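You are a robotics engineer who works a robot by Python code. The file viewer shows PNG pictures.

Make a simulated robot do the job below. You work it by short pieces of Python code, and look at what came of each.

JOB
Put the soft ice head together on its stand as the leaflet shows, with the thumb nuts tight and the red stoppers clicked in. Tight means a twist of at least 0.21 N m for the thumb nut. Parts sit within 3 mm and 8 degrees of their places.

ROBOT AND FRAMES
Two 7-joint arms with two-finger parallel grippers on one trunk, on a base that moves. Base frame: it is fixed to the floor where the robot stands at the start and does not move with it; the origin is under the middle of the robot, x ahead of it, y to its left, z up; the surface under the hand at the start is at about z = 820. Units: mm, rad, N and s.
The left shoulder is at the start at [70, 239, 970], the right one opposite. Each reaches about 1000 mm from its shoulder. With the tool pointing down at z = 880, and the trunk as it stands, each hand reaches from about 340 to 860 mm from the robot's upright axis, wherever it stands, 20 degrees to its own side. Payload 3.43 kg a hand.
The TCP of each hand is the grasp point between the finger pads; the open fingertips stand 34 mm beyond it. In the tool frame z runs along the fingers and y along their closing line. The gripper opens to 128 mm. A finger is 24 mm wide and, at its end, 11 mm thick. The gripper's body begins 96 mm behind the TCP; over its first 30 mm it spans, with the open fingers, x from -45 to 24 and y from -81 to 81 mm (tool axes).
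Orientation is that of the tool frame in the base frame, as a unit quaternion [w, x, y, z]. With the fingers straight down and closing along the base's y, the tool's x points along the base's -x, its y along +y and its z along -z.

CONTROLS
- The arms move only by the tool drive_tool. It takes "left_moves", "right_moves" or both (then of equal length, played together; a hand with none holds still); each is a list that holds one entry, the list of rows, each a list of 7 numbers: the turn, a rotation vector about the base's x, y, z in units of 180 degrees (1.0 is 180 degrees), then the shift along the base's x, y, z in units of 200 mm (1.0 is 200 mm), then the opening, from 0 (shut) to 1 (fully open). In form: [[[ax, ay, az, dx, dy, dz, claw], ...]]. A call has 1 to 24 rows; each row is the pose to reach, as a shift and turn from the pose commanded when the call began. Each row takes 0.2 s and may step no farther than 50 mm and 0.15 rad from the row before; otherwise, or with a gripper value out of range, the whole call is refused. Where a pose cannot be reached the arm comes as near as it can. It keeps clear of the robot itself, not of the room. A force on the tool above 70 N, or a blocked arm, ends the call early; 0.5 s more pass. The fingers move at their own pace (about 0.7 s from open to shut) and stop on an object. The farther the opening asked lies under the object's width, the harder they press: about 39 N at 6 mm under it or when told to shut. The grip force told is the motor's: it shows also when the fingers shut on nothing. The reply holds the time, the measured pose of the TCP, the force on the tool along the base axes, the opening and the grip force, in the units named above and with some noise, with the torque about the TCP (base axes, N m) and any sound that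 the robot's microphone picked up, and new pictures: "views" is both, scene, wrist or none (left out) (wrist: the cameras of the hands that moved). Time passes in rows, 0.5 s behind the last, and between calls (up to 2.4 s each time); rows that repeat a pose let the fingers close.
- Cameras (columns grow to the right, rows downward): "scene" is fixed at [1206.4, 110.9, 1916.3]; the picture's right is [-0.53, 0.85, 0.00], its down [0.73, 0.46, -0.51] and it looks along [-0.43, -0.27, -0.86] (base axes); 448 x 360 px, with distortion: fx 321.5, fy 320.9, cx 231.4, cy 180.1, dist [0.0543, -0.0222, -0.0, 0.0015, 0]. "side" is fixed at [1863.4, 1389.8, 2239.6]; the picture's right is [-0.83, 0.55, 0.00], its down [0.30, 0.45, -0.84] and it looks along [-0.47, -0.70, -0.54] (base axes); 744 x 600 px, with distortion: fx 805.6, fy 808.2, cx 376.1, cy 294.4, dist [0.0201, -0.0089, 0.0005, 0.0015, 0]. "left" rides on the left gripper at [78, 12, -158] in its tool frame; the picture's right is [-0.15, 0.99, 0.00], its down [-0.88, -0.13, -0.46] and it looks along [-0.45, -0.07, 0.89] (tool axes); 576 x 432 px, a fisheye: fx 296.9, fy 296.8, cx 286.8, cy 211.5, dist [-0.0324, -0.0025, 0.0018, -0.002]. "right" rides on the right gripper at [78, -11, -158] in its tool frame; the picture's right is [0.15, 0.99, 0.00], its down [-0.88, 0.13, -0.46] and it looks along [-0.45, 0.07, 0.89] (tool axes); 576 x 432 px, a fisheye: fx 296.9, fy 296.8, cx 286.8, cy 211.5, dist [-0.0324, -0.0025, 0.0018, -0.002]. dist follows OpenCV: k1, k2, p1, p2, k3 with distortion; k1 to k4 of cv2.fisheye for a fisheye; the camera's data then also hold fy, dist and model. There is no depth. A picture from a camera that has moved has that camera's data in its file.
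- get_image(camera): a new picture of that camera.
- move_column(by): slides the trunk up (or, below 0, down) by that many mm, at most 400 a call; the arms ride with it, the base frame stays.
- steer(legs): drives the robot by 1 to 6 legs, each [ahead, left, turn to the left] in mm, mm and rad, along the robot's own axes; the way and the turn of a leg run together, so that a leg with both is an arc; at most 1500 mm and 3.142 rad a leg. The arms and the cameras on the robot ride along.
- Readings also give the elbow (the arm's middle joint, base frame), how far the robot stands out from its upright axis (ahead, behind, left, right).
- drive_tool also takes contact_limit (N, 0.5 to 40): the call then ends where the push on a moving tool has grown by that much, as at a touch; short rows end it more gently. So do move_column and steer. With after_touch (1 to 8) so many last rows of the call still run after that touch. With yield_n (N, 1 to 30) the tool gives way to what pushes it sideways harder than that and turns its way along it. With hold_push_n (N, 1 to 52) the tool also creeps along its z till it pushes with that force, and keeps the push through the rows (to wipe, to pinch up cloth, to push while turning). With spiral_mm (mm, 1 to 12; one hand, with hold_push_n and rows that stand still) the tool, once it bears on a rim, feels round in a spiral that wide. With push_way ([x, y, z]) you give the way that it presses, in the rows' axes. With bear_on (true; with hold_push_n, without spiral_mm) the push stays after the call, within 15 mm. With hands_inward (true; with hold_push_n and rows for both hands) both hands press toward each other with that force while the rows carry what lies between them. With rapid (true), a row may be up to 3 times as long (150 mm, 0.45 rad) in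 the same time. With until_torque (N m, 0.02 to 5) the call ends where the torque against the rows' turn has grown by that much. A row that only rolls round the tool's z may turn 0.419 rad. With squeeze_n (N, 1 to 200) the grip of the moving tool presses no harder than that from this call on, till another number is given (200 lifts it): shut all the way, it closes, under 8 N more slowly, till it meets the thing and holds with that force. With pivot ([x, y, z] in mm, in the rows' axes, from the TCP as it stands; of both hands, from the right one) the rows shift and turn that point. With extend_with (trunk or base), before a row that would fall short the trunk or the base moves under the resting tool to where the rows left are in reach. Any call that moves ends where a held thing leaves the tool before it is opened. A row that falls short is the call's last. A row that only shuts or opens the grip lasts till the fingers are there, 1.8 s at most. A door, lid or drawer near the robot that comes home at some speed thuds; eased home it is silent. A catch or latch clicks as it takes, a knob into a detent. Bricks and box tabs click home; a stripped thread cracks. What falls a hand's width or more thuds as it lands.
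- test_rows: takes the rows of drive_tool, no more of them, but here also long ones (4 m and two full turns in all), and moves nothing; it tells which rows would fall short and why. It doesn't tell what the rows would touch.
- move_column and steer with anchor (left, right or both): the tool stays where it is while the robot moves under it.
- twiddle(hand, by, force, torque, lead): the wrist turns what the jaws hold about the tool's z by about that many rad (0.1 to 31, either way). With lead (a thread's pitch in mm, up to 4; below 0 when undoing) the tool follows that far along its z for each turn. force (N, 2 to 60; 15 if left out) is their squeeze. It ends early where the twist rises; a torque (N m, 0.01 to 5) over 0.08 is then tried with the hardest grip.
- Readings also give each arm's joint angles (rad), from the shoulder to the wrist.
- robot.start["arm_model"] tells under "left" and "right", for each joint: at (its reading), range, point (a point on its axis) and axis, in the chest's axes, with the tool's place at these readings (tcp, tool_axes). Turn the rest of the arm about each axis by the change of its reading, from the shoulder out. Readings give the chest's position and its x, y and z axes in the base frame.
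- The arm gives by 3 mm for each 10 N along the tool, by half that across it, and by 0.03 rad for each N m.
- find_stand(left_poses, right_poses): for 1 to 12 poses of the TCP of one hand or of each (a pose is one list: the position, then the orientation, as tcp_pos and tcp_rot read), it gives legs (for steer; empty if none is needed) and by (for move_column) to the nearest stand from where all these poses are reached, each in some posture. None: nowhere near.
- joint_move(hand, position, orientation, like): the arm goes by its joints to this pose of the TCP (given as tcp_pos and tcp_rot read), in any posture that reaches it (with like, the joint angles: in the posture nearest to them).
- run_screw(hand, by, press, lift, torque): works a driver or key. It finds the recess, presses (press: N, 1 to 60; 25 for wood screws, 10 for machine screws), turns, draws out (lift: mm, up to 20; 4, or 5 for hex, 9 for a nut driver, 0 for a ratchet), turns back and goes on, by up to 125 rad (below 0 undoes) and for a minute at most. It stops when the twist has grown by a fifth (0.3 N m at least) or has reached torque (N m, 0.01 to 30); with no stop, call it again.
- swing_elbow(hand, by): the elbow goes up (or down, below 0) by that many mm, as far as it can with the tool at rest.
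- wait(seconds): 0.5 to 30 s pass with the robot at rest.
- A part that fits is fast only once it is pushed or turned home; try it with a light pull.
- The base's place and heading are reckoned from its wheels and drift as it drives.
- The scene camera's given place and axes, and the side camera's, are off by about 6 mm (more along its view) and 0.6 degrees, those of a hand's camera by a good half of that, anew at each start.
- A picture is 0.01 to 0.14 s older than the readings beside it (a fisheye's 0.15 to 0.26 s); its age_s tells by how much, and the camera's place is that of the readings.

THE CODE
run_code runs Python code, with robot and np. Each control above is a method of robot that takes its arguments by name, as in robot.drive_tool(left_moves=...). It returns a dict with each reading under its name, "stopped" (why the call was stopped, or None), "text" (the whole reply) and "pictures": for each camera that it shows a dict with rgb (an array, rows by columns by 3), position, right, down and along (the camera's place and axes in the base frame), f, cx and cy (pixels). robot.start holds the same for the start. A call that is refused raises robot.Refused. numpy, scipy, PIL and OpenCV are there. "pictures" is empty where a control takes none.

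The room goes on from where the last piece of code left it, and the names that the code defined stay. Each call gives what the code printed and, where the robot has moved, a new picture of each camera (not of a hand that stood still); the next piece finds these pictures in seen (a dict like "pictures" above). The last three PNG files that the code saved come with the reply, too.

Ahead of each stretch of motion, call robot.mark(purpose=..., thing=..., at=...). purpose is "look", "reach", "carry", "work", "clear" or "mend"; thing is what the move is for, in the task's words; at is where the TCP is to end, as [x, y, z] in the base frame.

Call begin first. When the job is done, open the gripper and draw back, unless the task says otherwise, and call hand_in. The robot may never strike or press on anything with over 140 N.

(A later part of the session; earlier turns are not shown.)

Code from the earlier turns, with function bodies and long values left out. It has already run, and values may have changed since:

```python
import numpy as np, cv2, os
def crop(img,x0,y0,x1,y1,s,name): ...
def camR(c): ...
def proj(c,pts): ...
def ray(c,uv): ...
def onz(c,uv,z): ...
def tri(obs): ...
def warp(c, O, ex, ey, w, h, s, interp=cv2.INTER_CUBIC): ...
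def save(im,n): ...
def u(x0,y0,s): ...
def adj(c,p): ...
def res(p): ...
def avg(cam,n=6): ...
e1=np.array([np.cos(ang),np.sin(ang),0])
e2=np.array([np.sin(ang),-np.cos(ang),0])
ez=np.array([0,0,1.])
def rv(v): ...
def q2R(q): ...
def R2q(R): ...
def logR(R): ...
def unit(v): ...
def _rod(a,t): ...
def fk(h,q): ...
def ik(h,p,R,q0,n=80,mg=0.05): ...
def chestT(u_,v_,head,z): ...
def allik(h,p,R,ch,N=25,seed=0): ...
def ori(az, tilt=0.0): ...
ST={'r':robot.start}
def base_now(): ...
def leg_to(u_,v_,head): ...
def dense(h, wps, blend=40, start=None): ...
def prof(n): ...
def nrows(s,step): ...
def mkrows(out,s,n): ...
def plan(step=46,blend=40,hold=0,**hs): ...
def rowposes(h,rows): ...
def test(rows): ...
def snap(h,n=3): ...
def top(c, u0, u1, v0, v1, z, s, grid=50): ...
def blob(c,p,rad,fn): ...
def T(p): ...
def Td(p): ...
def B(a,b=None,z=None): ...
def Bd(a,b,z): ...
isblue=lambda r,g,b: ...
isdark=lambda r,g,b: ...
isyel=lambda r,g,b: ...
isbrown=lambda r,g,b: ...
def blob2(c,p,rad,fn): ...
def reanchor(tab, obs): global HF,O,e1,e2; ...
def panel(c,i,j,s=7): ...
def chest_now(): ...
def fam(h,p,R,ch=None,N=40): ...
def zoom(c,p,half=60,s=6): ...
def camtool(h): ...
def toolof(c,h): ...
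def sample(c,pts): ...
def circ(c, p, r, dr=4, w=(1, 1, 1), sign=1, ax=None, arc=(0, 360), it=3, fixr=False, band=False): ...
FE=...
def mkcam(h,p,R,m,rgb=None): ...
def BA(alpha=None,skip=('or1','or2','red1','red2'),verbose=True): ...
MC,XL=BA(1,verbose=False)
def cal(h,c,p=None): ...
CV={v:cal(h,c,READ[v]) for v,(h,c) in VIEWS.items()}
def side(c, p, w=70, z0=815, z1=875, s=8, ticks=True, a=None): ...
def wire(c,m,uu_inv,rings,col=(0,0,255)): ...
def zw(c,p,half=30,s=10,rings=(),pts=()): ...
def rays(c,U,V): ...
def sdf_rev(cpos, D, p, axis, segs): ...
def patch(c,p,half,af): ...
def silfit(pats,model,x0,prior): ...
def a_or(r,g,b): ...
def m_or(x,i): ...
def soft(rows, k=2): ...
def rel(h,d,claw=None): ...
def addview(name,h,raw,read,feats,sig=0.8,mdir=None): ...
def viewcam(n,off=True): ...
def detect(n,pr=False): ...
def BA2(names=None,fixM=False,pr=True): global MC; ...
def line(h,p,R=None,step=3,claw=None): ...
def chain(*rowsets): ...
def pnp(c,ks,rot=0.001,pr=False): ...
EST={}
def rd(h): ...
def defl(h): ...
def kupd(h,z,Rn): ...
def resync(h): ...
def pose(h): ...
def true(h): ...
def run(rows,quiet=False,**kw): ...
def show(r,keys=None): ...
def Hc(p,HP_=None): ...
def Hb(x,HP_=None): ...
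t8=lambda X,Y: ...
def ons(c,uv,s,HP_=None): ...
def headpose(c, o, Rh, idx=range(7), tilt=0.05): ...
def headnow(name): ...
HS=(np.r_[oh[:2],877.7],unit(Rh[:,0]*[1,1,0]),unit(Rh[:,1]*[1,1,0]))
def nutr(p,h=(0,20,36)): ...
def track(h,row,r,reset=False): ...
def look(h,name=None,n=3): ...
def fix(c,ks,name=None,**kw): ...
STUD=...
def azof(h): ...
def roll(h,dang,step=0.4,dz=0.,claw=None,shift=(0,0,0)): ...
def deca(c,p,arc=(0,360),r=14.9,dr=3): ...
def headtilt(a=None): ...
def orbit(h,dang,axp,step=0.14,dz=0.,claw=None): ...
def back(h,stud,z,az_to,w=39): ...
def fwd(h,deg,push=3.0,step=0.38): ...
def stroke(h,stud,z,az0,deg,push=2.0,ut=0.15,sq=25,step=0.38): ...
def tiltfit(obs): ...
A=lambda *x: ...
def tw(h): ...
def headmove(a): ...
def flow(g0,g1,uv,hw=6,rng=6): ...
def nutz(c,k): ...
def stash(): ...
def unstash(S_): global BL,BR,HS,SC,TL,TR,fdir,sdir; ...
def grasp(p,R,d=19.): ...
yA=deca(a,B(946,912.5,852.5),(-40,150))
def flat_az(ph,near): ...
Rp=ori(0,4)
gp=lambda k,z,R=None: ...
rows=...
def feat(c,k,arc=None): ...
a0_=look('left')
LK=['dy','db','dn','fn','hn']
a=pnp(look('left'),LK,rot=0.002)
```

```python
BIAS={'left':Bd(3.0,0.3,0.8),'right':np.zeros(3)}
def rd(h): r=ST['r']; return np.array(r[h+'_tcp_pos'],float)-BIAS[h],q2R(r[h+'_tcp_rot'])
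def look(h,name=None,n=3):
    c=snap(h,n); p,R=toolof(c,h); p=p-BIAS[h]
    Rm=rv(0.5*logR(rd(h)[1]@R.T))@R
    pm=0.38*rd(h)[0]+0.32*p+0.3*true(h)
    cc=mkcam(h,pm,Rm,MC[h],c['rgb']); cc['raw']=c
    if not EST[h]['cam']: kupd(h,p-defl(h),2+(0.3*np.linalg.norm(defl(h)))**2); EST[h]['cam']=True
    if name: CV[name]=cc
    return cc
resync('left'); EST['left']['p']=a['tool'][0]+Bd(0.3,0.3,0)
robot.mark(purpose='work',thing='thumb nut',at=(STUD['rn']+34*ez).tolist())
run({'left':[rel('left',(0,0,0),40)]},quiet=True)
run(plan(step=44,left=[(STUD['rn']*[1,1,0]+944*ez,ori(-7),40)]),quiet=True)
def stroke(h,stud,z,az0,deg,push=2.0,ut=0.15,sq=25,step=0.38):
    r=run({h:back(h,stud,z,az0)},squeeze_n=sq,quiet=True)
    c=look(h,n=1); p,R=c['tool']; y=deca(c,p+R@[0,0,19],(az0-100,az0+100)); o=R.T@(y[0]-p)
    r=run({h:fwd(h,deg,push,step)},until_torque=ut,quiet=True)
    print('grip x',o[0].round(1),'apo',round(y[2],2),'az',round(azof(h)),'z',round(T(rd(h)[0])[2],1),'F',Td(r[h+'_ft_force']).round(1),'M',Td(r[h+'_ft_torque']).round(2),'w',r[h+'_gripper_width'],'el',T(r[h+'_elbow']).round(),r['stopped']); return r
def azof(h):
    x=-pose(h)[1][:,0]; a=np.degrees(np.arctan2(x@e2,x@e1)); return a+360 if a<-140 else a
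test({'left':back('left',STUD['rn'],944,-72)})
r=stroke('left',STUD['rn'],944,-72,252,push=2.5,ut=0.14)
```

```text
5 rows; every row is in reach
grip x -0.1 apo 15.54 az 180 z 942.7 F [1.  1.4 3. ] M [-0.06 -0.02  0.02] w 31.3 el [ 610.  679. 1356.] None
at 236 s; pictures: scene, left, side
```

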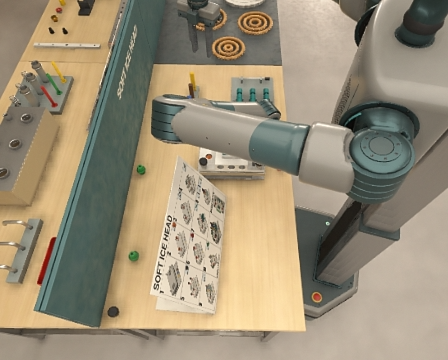

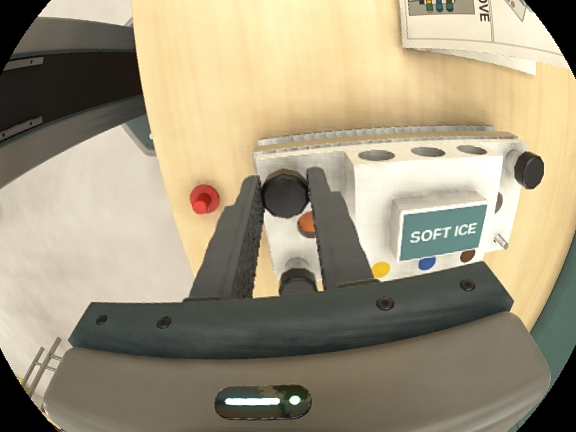

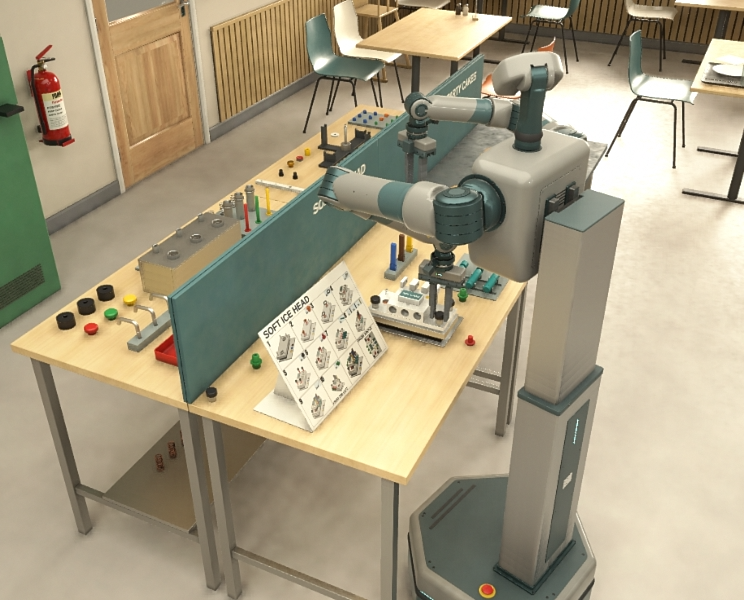

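```python
look('left','L22')
tot=252
for i in range(5):
    r=stroke('left',STUD['rn'],943,-90,252,push=2,ut=0.14); tot+=azof('left')+90
    if r['stopped']: break
print(tot)
```

```text
grip x 0.7 apo 15.0 az 162 z 940.2 F [-2.6  0.2  1.5] M [ 0.03 -0.03 -0.02] w 29.8 el [ 606.  675. 1360.] None
grip x 2.9 apo 15.03 az 162 z 940.7 F [-3.4  2.9 -0.8] M [-0.23 -0.27  0.05] w 29.8 el [ 607.  675. 1355.] None
grip x 1.3 apo 14.85 az 162 z 942.7 F [-2.8  2.2  3. ] M [ 0.19 -0.24  0.01] w 29.8 el [ 611.  681. 1356.] None
grip x 1.9 apo 14.83 az 7 z 942.1 F [-0.6  0.3  0.6] M [-0.08 -0.02 -0.2 ] w 29.8 el [ 709.  645. 1203.] stopped in row 8 (left hand): the torque grew by the amount asked; the commanded pose is now the measured one
1104.8940699605876
at 261 s; pictures: scene, left, side
```

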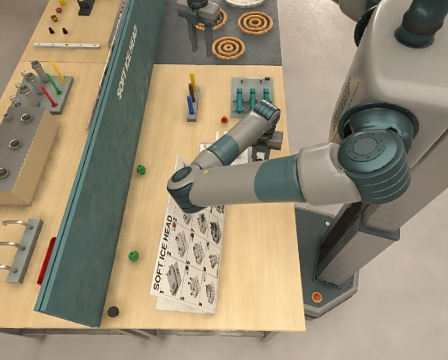

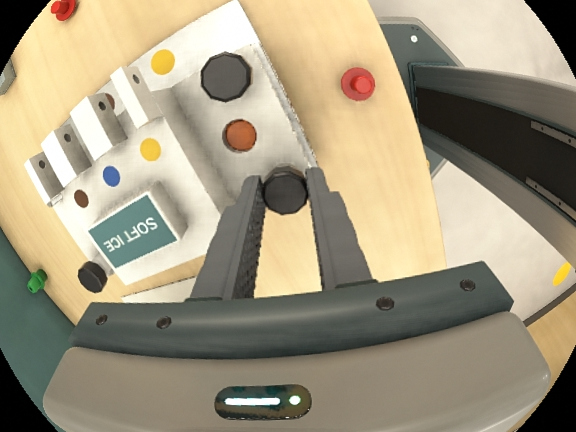

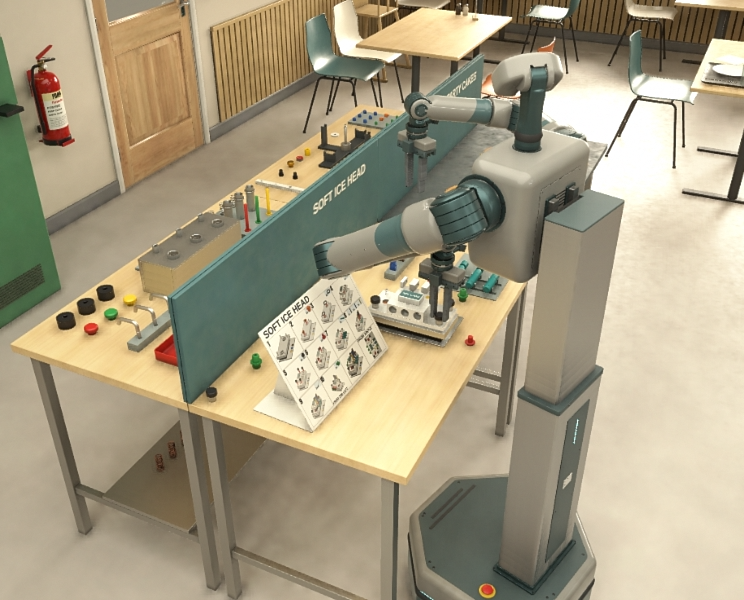

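```python
for i in range(5):
    r=run({'left':roll('left',0.45 if i==0 else 0.3,step=0.1)},until_torque=0.7 if i==0 else 0.25,squeeze_n=200,quiet=True)
    print(round(azof('left')),Td(r['left_ft_force']),Td(r['left_ft_torque']),r['stopped'],r['text'].split('\n')[-1][:60])
    if r['stopped'] or tw('left')>0.36: break
```

```text
32 [-2.14  0.47  0.1 ] [0.06 0.   0.54] None chest axes: [[0.3222, -0.9467, -0.0041], [0.9467, 0.3222, 0.
at 264 s; pictures: scene, left, side
```

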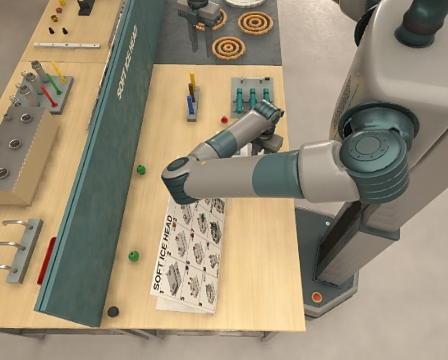

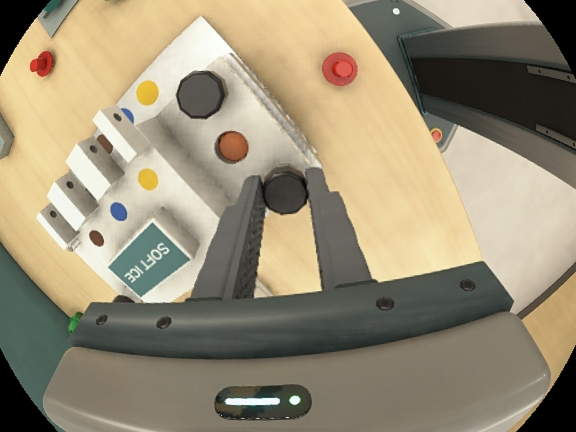

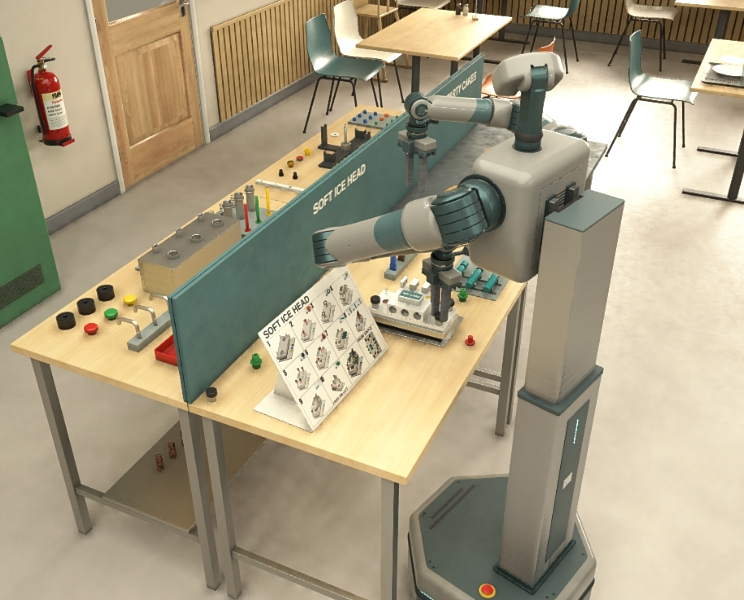

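```python
robot.mark(purpose='clear',thing='thumb nut',at=B(431,448,1010).tolist())
run({'left':[rel('left',(0,0,0),44)]},quiet=True)
RA_=ori(91,8); nA=yA[0]-BIAS['left']-1.0*ez; gA=grasp(nA,RA_); pL=T(pose('left')[0])
robot.mark(purpose='reach',thing='thumb nut',at=gA.tolist())
rows=soft(plan(blend=[30,80,60,40],left=[(B(pL[0],pL[1],1015),None,45),(B(660,590,1180),ori(65,4)),(B(938,885,1180),RA_),(gA-RA_[:,2]*100,RA_),(gA-RA_[:,2]*32,RA_)]),2); rows['left']+=rows['left'][-1:]*2; test(rows)
print([np.round(T(p)).astype(int).tolist() for p,R,c_ in rowposes('left',rows['left'])])
r=run(rows)
a=look('left','L23'); y=deca(a,nA+1.0*ez,(-10,190)); print(T(y[0]),y[1:],T(nA),T(a['tool'][0]),T(pose('left')[0]))
```

```text
28 rows; every row is in reach
[[432, 448, 966], [436, 451, 1010], [464, 468, 1038], [496, 488, 1061], [528, 508, 1084], [560, 528, 1107], [591, 547, 1131], [624, 568, 1152], [656, 593, 1168], [688, 622, 1178], [719, 653, 1180], [750, 685, 1180], [780, 717, 1180], [810, 749, 1180], [840, 781, 1180], [870, 813, 1180], [901, 845, 1180], [928, 875, 1165], [939, 888, 1125], [941, 890, 1081], [942, 893, 1037], [943, 895, 993], [943, 899, 949], [943, 904, 916], [943, 905, 905], [943, 906, 901], [943, 906, 901], [943, 906, 901]]
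t 271.1 stopped: None
left: T=[946.1 907.5 903.2] F=[-0.7 -0.4 -0.1] M=[0.01 0.03 0.01] w=44.4 g=0.1 q=[1.197, 1.004, -1.831, 1.21, -1.651, 0.841, -2.594] el=[1051.  615. 1333.]
  est {'left': [944.6, 906.0, 901.6]}
[944.56 912.42 851.7 ] (np.float64(2.7551202584161416), np.float64(15.010662252618376), np.float64(0.07152775245449305)) [943.23 912.84 850.7 ] [943.77 907.22 902.15] [944.4  906.62 901.82]
at 271 s; pictures: scene, left, side
```

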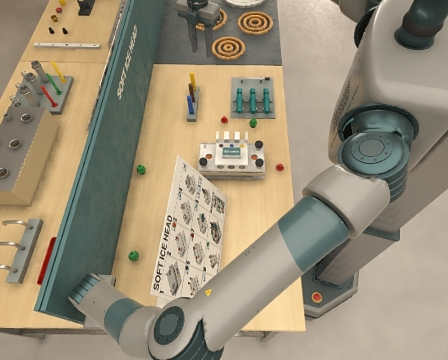

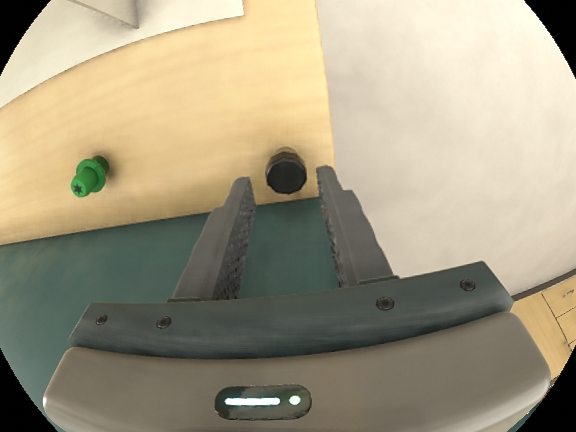

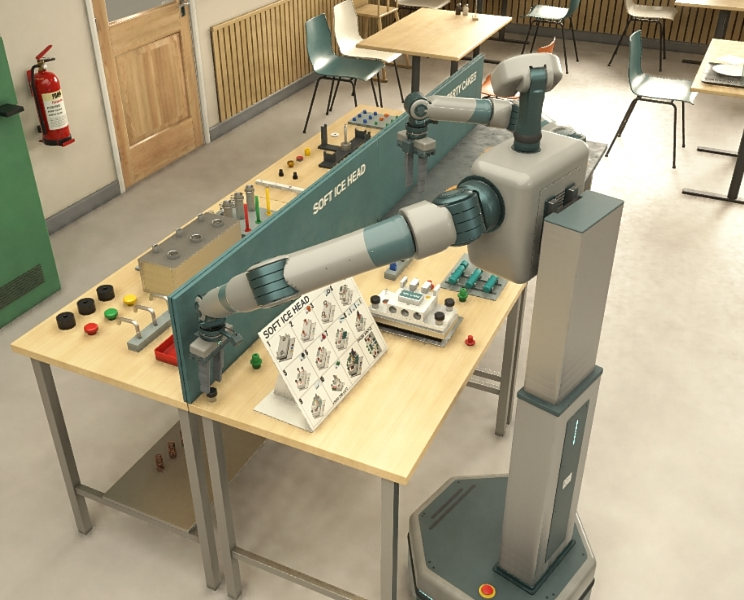

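```python
gA=grasp(y[0]-1.0*ez,RA_)+(pose('left')[0]-a['tool'][0])*0.7
rows=soft(plan(step=20,left=[(gA,RA_,42)]),2); rows['left']+=[rows['left'][-1][:6]+[0.]]
r=run(rows,squeeze_n=200)
a=look('left'); p,R=a['tool']; y=deca(a,p+R@[0,0,19],(-10,190)); offL=R.T@(y[0]-p); print(offL,y[1:],T(y[0]))
if 29<r['left_gripper_width']<32.5:
    robot.mark(purpose='carry',thing='thumb nut',at=(STUD['ff']+37*ez).tolist())
    Rp=ori(10,8); gp=lambda k,z:STUD[k]*[1,1,0]+z*ez-Rp@[offL[0],0,19]
    rows=soft(plan(blend=[40,60,80,30],left=[(B(942,893,1000),None),(B(936,882,1180),None),(B(480,680,1180),ori(30,8)),(gp('ff',1020),Rp),(gp('ff',948),Rp)]),3); rows['left']+=rows['left'][-1:]*2; test(rows)
    print([np.round(T(p)).astype(int).tolist() for p,R,c_ in rowposes('left',rows['left'])])
```

```text
t 273.2 stopped: None
left: T=[946.5 909.1 869.4] F=[ 0.3 -0.1  0. ] M=[-0.02 -0.01  0.  ] w=30.7 g=39.1 q=[1.134, 0.951, -1.817, 1.11, -1.616, 0.792, -2.653] el=[1036.  617. 1308.]
  est {'left': [944.6, 909.2, 869.1]}
[-0.52 -0.14 19.07] (np.float64(1.479462726906463), np.float64(15.386474404218221), np.float64(0.07969389840401142)) [943.56 913.08 850.14]
29 rows; every row is in reach
[[944, 907, 893], [943, 901, 937], [942, 896, 981], [941, 892, 1025], [940, 889, 1069], [938, 886, 1114], [929, 880, 1156], [896, 864, 1179], [856, 847, 1180], [815, 829, 1180], [775, 811, 1180], [734, 793, 1180], [694, 775, 1180], [653, 757, 1180], [613, 739, 1180], [572, 721, 1180], [532, 703, 1179], [492, 688, 1169], [454, 677, 1148], [421, 671, 1119], [391, 666, 1088], [360, 661, 1056], [344, 658, 1015], [343, 658, 982], [343, 658, 973], [343, 658, 969], [343, 658, 967], [343, 658, 967], [343, 658, 967]]
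at 273 s; pictures: scene, left, side
```

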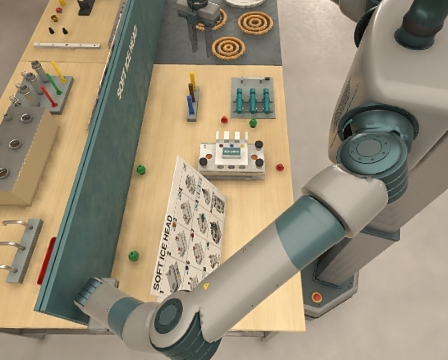

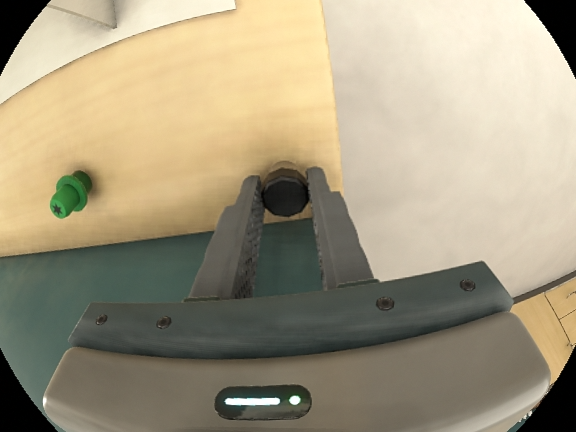

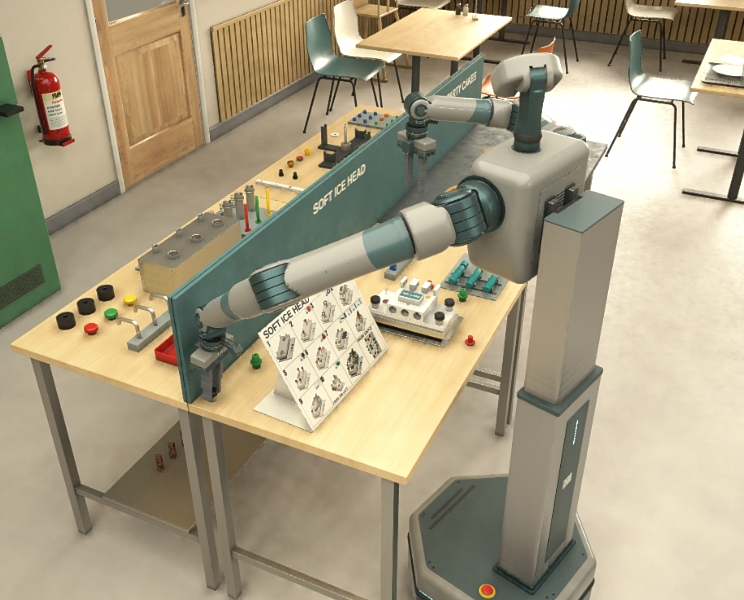

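```python
r=run(rows)
a=pnp(look('left'),['brown','blue','hf','rf'],rot=0.002,pr=True); print(Td(gp('ff',948)-a['tool'][0]),Td(gp('ff',948)-pose('left')[0]))
save(zw(a,STUD['ff'],50,6,pts=[STUD['ff'],STUD['ff']-18*ez]),'a.png')
```

```text
t 280.4 stopped: None
left: T=[346.3 657.7 970. ] F=[-0.   0.6 -0.7] M=[ 0.01  0.01 -0.02] w=30.7 g=38.9 q=[1.3, -0.016, -1.838, 1.398, -1.806, 1.412, 0.012] el=[ 638.  679. 1314.]
  est {'left': [342.8, 657.7, 969.3]}
   brown [293.66 592.62 825.45] 12.8 0.07
   blue [293.83 552.59 825.63] 12.8 0.08
   hf [386.96 641.17 889.2 ] 12.7 0.52
   rf [430.21 657.43 921.9 ] 16.4 0.27
pnp shift [-0.22  0.78  0.79] rot [ 0.01 -0.01 -0.  ] res 0.93 tool [342.95 658.56 969.84]
[ 0.52 -0.62 -3.1 ] [ 0.44 -0.02 -2.29]
at 280 s; pictures: scene, left, side, a.png
```

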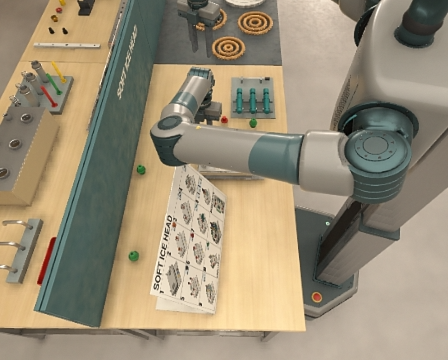

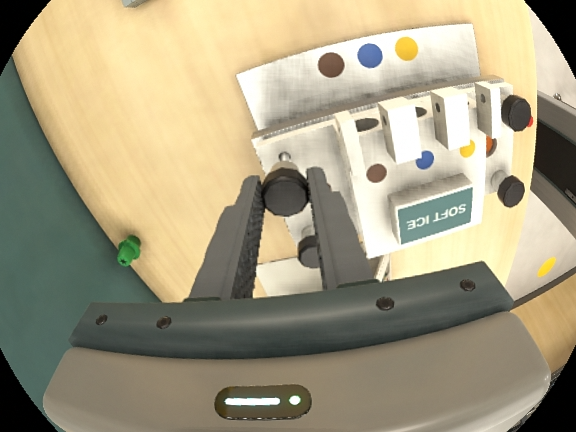

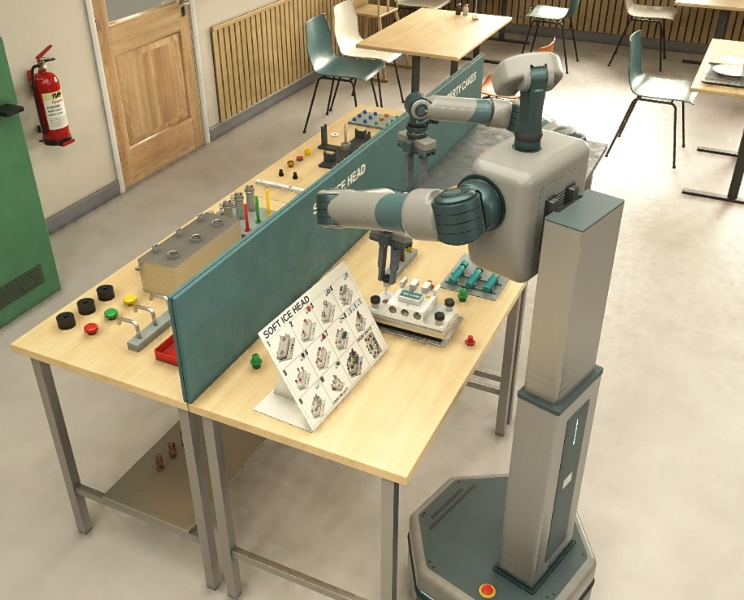

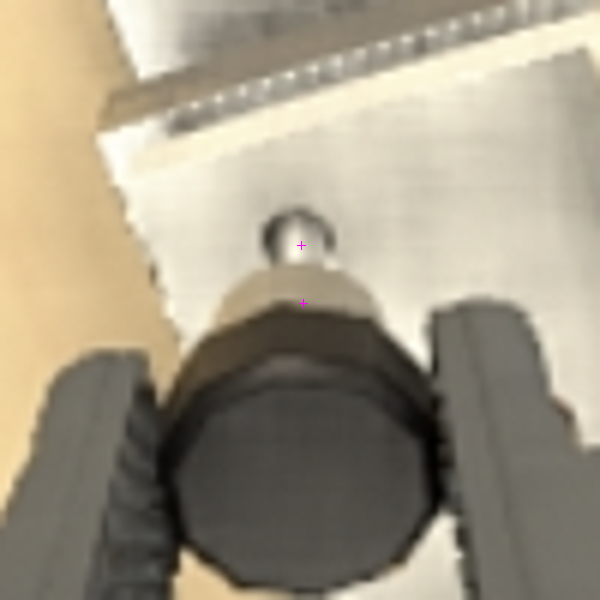

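```python
r=run({'left':[rel('left',(0.4,-0.2,-k)) for k in (4,7,9.5,12,15,18,21,23.5,25.5,27,28.5,30)]},contact_limit=6)
a=pnp(look('left'),['brown','blue','yellow'],rot=0.001); print(Td(gp('ff',925.3)-a['tool'][0]))
```

```text
t 283.0 stopped: stopped in row 10 (left hand): the force on the tool changed by as much as was asked; the commanded pose now lies on the row's line, as far along as the tool got
left: T=[346.3 657.6 943.5] F=[1.9 0.2 0.6] M=[-0.03  0.04  0.02] w=30.7 g=38.9 q=[1.264, -0.03, -1.859, 1.351, -1.831, 1.382, -0.007] el=[ 632.  670. 1296.]
["stopped in row 10 (left hand): the force on the tool changed by as much as was asked; the commanded pose now lies on the row's line, as far along as the tool got"]
  est {'left': [343.3, 657.3, 942.7]}
pnp shift [ 0.27  0.26 -0.22] rot [-0.    0.    0.01] res 0.09 tool [343.82 657.95 942.79]
[-0.34 -0.    1.26]
at 283 s; pictures: scene, left, side
```

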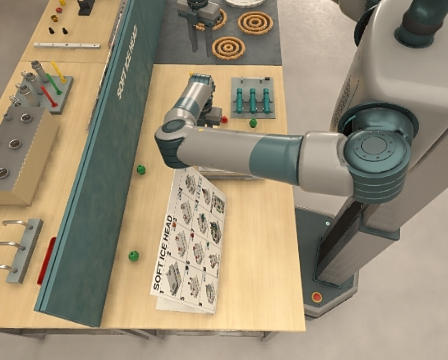

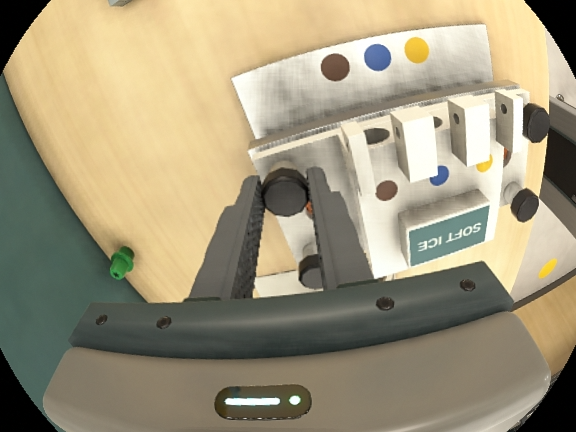

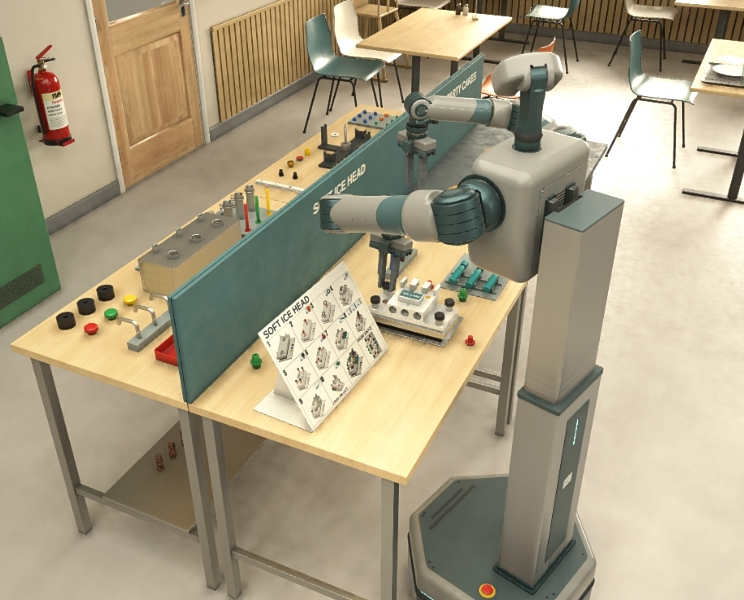

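```python
robot.mark(purpose='clear',thing='thumb nut',at=B(600,450,1010).tolist())
run({'left':[rel('left',(0,0,0),41)]},quiet=True)
pL=T(pose('left')[0]); sf=T(STUD['ff'])
robot.mark(purpose='reach',thing='thumb nut',at=(STUD['ff']+36*ez).tolist())
rows=plan(hold=3,blend=[30,60],left=[(B(pL[0]-4,pL[1],1030),None,44),(B(440,520,1050),ori(50,3)),(B(600,450,1010),ori(90))],right=[(B(150,662,1130),None,44),(B(230,660,1050),ori(-20)),(B(sf[0],sf[1],1000),ori(-54))]); test(rows)
dd=[np.linalg.norm((p-q)[:2]).round() for (p,_,_),(q,_,_) in zip(rowposes('left',rows['left']),rowposes('right',rows['right']))]; print(dd)
```

```text
17 rows; left hand would fall short: row 14, 15, 16, 17 (row 14: joint 4 at its end (1 is at the shoulder); short by 11.0 mm and 0.035 rad; the last pose is in reach with the trunk moved by -400.0 mm; with extend_with the robot looks for a place from which the rows are in reach)
[np.float64(203.0), np.float64(189.0), np.float64(190.0), np.float64(201.0), np.float64(215.0), np.float64(230.0), np.float64(247.0), np.float64(265.0), np.float64(280.0), np.float64(292.0), np.float64(304.0), np.float64(315.0), np.float64(324.0), np.float64(328.0), np.float64(328.0), np.float64(328.0), np.float64(328.0)]
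at 284 s; pictures: scene, left, side
```

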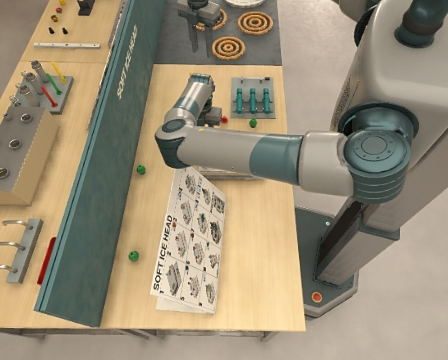

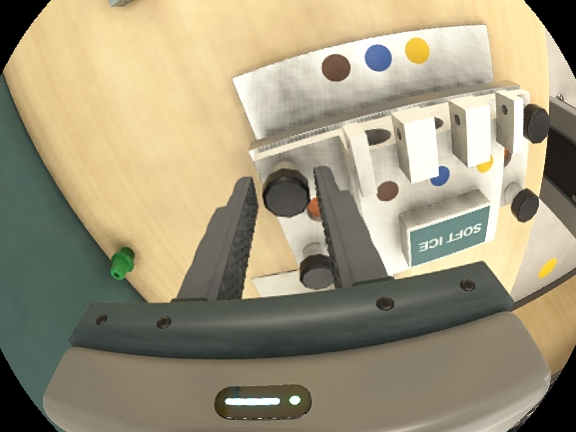

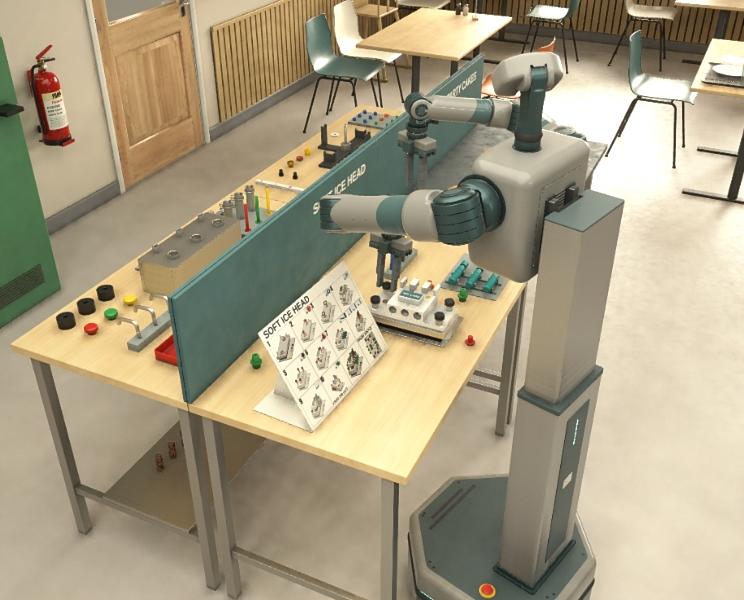

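```python
rows=plan(hold=3,blend=[30,60],left=[(B(pL[0]-4,pL[1],1030),None,44),(B(450,560,1040),ori(50,3)),(B(600,510,1000),ori(100))],right=[(B(140,662,1140),None,44),(B(220,660,1060),ori(-20)),(B(sf[0],sf[1],1000),ori(-54))]); test(rows)
r=run(rows)
b=pnp(look('right','R22'),['db','dn','hf','rf'],rot=0.001,pr=True); a=look('left','L24')
y=deca(b,STUD['ff']*[1,1,0]+925.5*ez,(-140,40)); print(T(y[0]),y[1:])
```

```text
18 rows; every row is in reach
t 287.4 stopped: None
left: T=[ 606.5  508.6 1002.3] F=[ 0.1 -0.7 -0.3] M=[ 0.04  0.04 -0.02] w=44.6 g=0.1 q=[1.433, 0.48, -2.171, 2.431, -2.178, 1.258, -0.953] el=[ 847.  711. 1362.]
right: T=[ 348.8  657.4 1000.9] F=[ 0.   0.1 -0.4] M=[ 0.   -0.02  0.  ] w=44.5 g=0.0 q=[1.168, 0.469, -1.559, 1.817, 1.178, -1.487, -1.429] el=[  66.  469. 1278.]
  est {'left': [602.1, 509.0, 1000.9], 'right': [347.8, 657.9, 1000.5]}
   db [365.04 553.67 925.7 ] 7.6 0.13
   dn [364.87 593.5  925.7 ] 7.7 0.07
   hf [390.02 641.87 889.2 ] 12.7 0.1
   rf [431.71 658.95 921.9 ] 15.8 0.19
pnp shift [-2.32 -0.06  0.99] rot [-0.01  0.01  0.03] res 0.57 tool [ 345.61  657.21 1001.9 ]
[346.33 658.4  925.5 ] (np.float64(28.795651331066217), np.float64(15.048620139039956), np.float64(0.07362320441326009))
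at 287 s; pictures: scene, right, left, side
```

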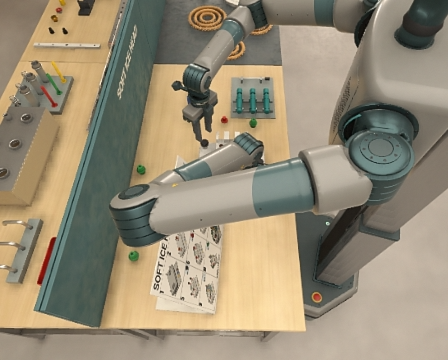

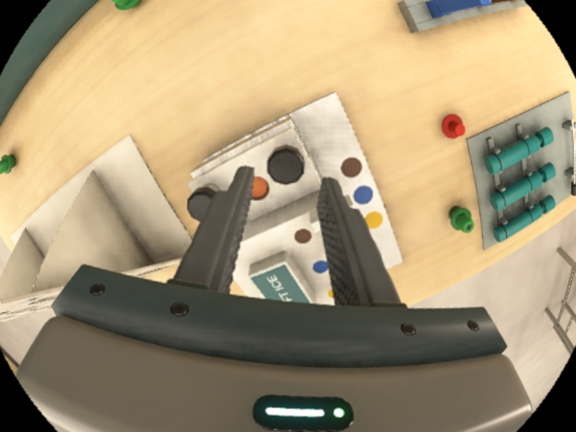

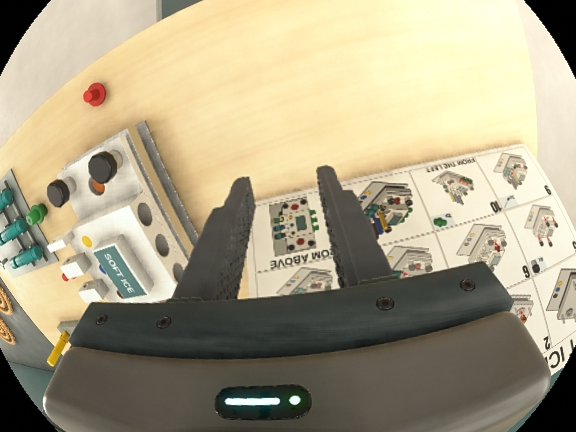

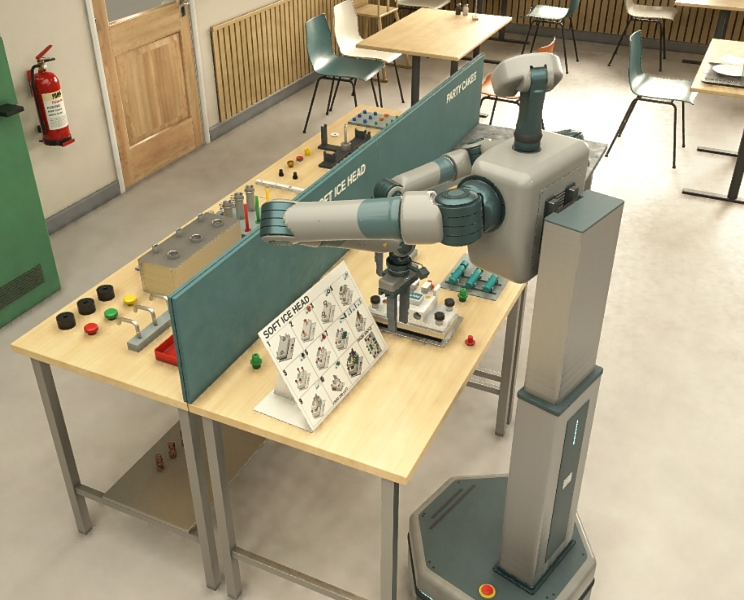

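```python
BIAS['right']=Bd(2.3,0.1,-0.5); EST['right']['p']-=BIAS['right']
rows=soft(plan(step=40,right=[(STUD['ff']*[1,1,0]+944*ez,ori(-97.2),41)]),2); rows['right']+=[rows['right'][-1][:6]+[0.]]
r=run(rows,squeeze_n=25)
robot.mark(purpose='work',thing='thumb nut',at=(STUD['ff']+34*ez).tolist())
r=run({'right':fwd('right',252,2.5)},until_torque=0.14); tot=azof('right')+97.2
for i in range(3):
    if r['stopped']: break
    r=stroke('right',STUD['ff'],943-0.6*i,-97.2,252,push=2,ut=0.14); tot+=azof('right')+97.2
print(tot)
```

```text
t 290.5 stopped: None
right: T=[349.5 659.  944.2] F=[-5.1  1.   0.8] M=[-0.02 -0.22 -0.02] w=30.8 g=22.3 q=[1.175, 0.435, -1.712, 1.721, 1.152, -1.335, -2.18] el=[  79.  475. 1279.]
  est {'right': [346.3, 658.7, 944.4]}
t 293.7 stopped: None
right: T=[351.2 657.5 943.6] F=[-3.8 -5.1  5.3] M=[ 0.19 -0.01  0.03] w=30.8 g=23.0 q=[0.66, 0.311, -0.953, 1.71, 0.726, -1.841, 1.85] el=[ 151.  393. 1116.]
  est {'right': [347.9, 657.6, 943.7]}
grip x -2.0 apo 15.23 az 155 z 942.1 F [ 3.9 -4.3  1.7] M [-0.14  0.23  0.04] w 30.8 el [ 147.  391. 1116.] None
grip x -1.5 apo 15.23 az 155 z 940.8 F [ 3.6 -5.1  2.4] M [-0.05 -0.02  0.04] w 30.8 el [ 140.  392. 1120.] None
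grip x -2.2 apo 14.88 az 155 z 940.4 F [  4.6 -10.3   5.6] M [0.23 0.19 0.  ] w 30.8 el [ 141.  394. 1121.] None
1007.7030030810713
at 315 s; pictures: scene, right, side
```

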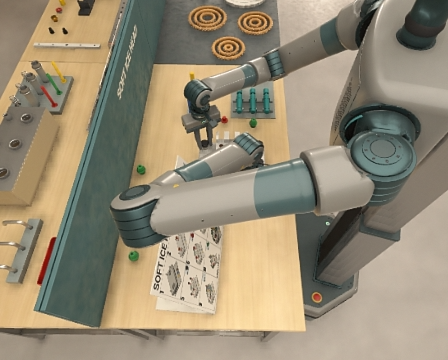

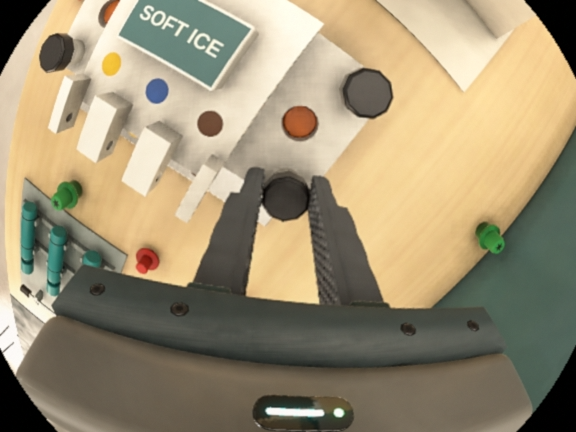

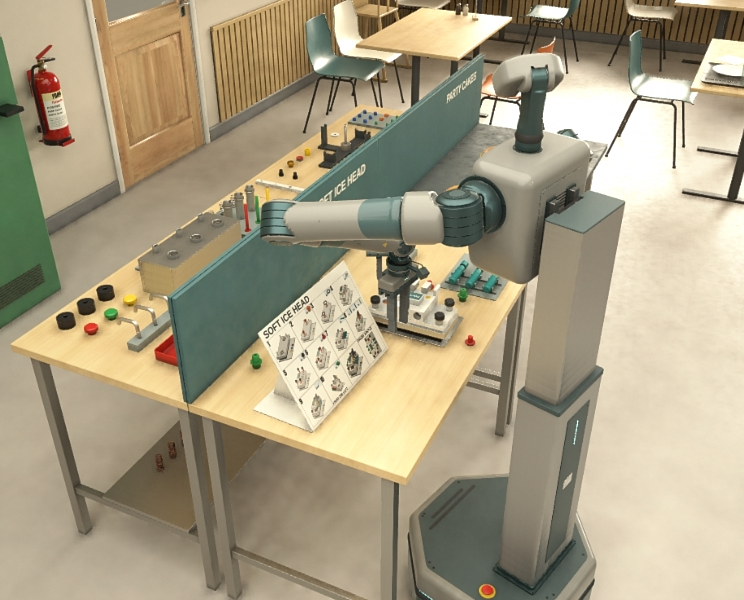

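```python
r=stroke('right',STUD['ff']+Bd(0,-1.3,0),941.5,-97.2,252,push=1.5,ut=0.14,step=0.2); tot+=azof('right')+97.2; print(tot)
if r['stopped']:
    for i in range(6):
        r=run({'right':roll('right',0.25,step=0.085)},until_torque=0.6 if i==0 else 0.3,squeeze_n=200,quiet=True)
        print(round(azof('right')),Td(r['right_ft_force']),Td(r['right_ft_torque']),r['stopped'],r['text'].split('\n')[-1][:60])
        if r['stopped'] or tw('right')>0.36 or azof('right')>165: break
```

```text
grip x 1.0 apo 15.05 az -46 z 940.8 F [ 1.6 -0.9  0.5] M [-0.01  0.04 -0.18] w 30.8 el [  78.  462. 1253.] stopped in row 7 (right hand): the torque grew by the amount asked; the commanded pose is now the measured one
1059.0671170086894
-32 [ 2.64 -0.49 -0.7 ] [ 0.21 -0.13  0.49] None chest axes: [[0.3224, -0.9466, -0.0039], [0.9466, 0.3224, -0
at 322 s; pictures: scene, right, side
```

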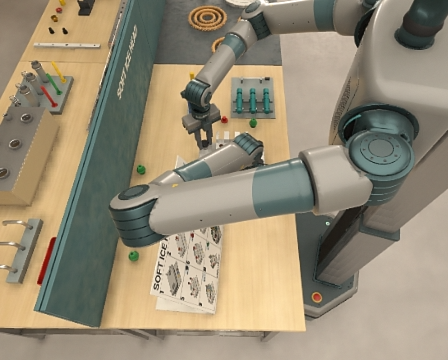

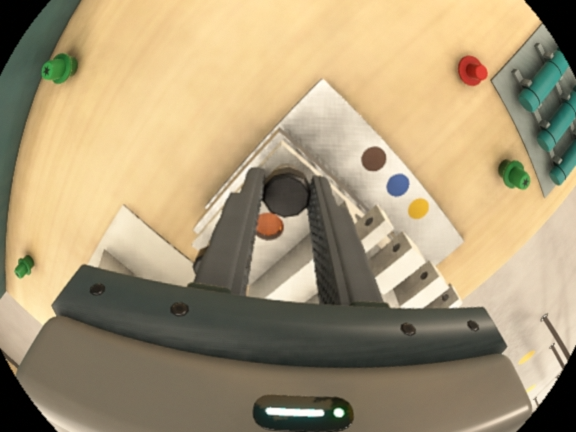

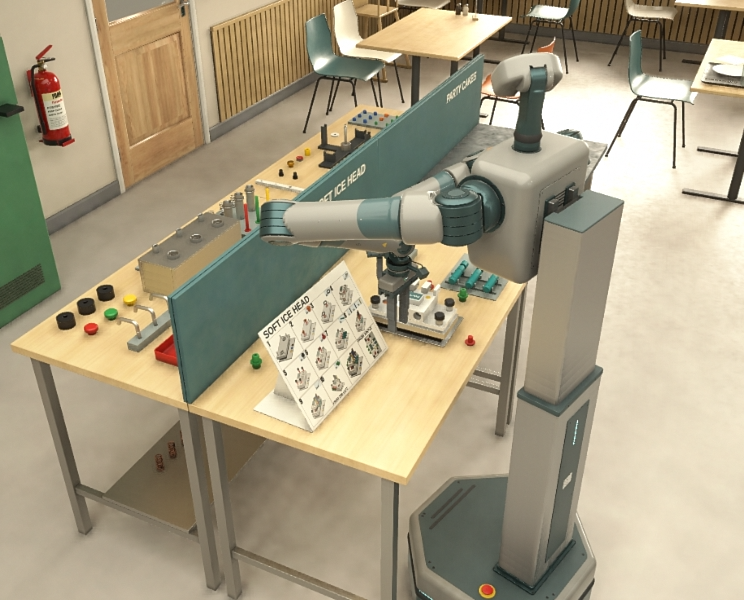

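```python
def hop(h,k,az,z=941.5,zup=990):
    run({h:[rel(h,(0,0,0),41)]},quiet=True); p=T(pose(h)[0]); s=T(STUD[k])
    rows=soft(plan(step=40,blend=20,**{h:[(B(p[0],p[1],zup),None,42),(B(s[0],s[1],zup),ori(az)),(B(s[0],s[1],z),ori(az),41)]}),3); rows[h]+=[rows[h][-1][:6]+[0.]]
    return run(rows,squeeze_n=200)
robot.mark(purpose='reach',thing='thumb nut',at=(STUD['rf']+34*ez).tolist())
r=hop('right','rf',-14.4)
c=look('right'); p,R=c['tool']; y=deca(c,p+R@[0,0,19],(-110,90)); print(R.T@(y[0]-p),y[1:])
robot.mark(purpose='work',thing='thumb nut',at=(STUD['rf']+34*ez).tolist())
for i in range(7):
    r=run({'right':roll('right',0.12 if i==0 else 0.25,step=0.085)},until_torque=0.65 if i==0 else 0.35,quiet=True)
    print(round(azof('right')),Td(r['right_ft_force']),Td(r['right_ft_torque']),r['stopped'],r['text'].split('\n')[-1][:40])
    if r['stopped'] or tw('right')>0.42 or azof('right')>95: break
```

```text
t 325.0 stopped: None
right: T=[432.4 659.1 940. ] F=[-0.8  0.2 -0.1] M=[-0.07  0.04 -0.02] w=30.8 g=38.7 q=[1.049, 0.279, -1.567, 1.677, 1.051, -1.491, -0.677] el=[ 140.  489. 1222.]
  est {'right': [430.5, 658.7, 941.2]}
[-0.34  0.12 19.  ] (np.float64(5.313335634320325), np.float64(15.338289292952773), np.float64(0.11317846682504573))
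-7 [-0.26 -1.03  0.  ] [-0.01 -0.01  0.12] None chest axes: [[0.3222, -0.9467, -0.0039],
7 [-0.79  0.79 -0.1 ] [0.14 0.08 0.21] None chest axes: [[0.3222, -0.9467, -0.0039],
21 [ 1.33 -0.18 -3.1 ] [0.07 0.06 0.44] None chest axes: [[0.3222, -0.9467, -0.0042],
at 329 s; pictures: scene, right, side
```

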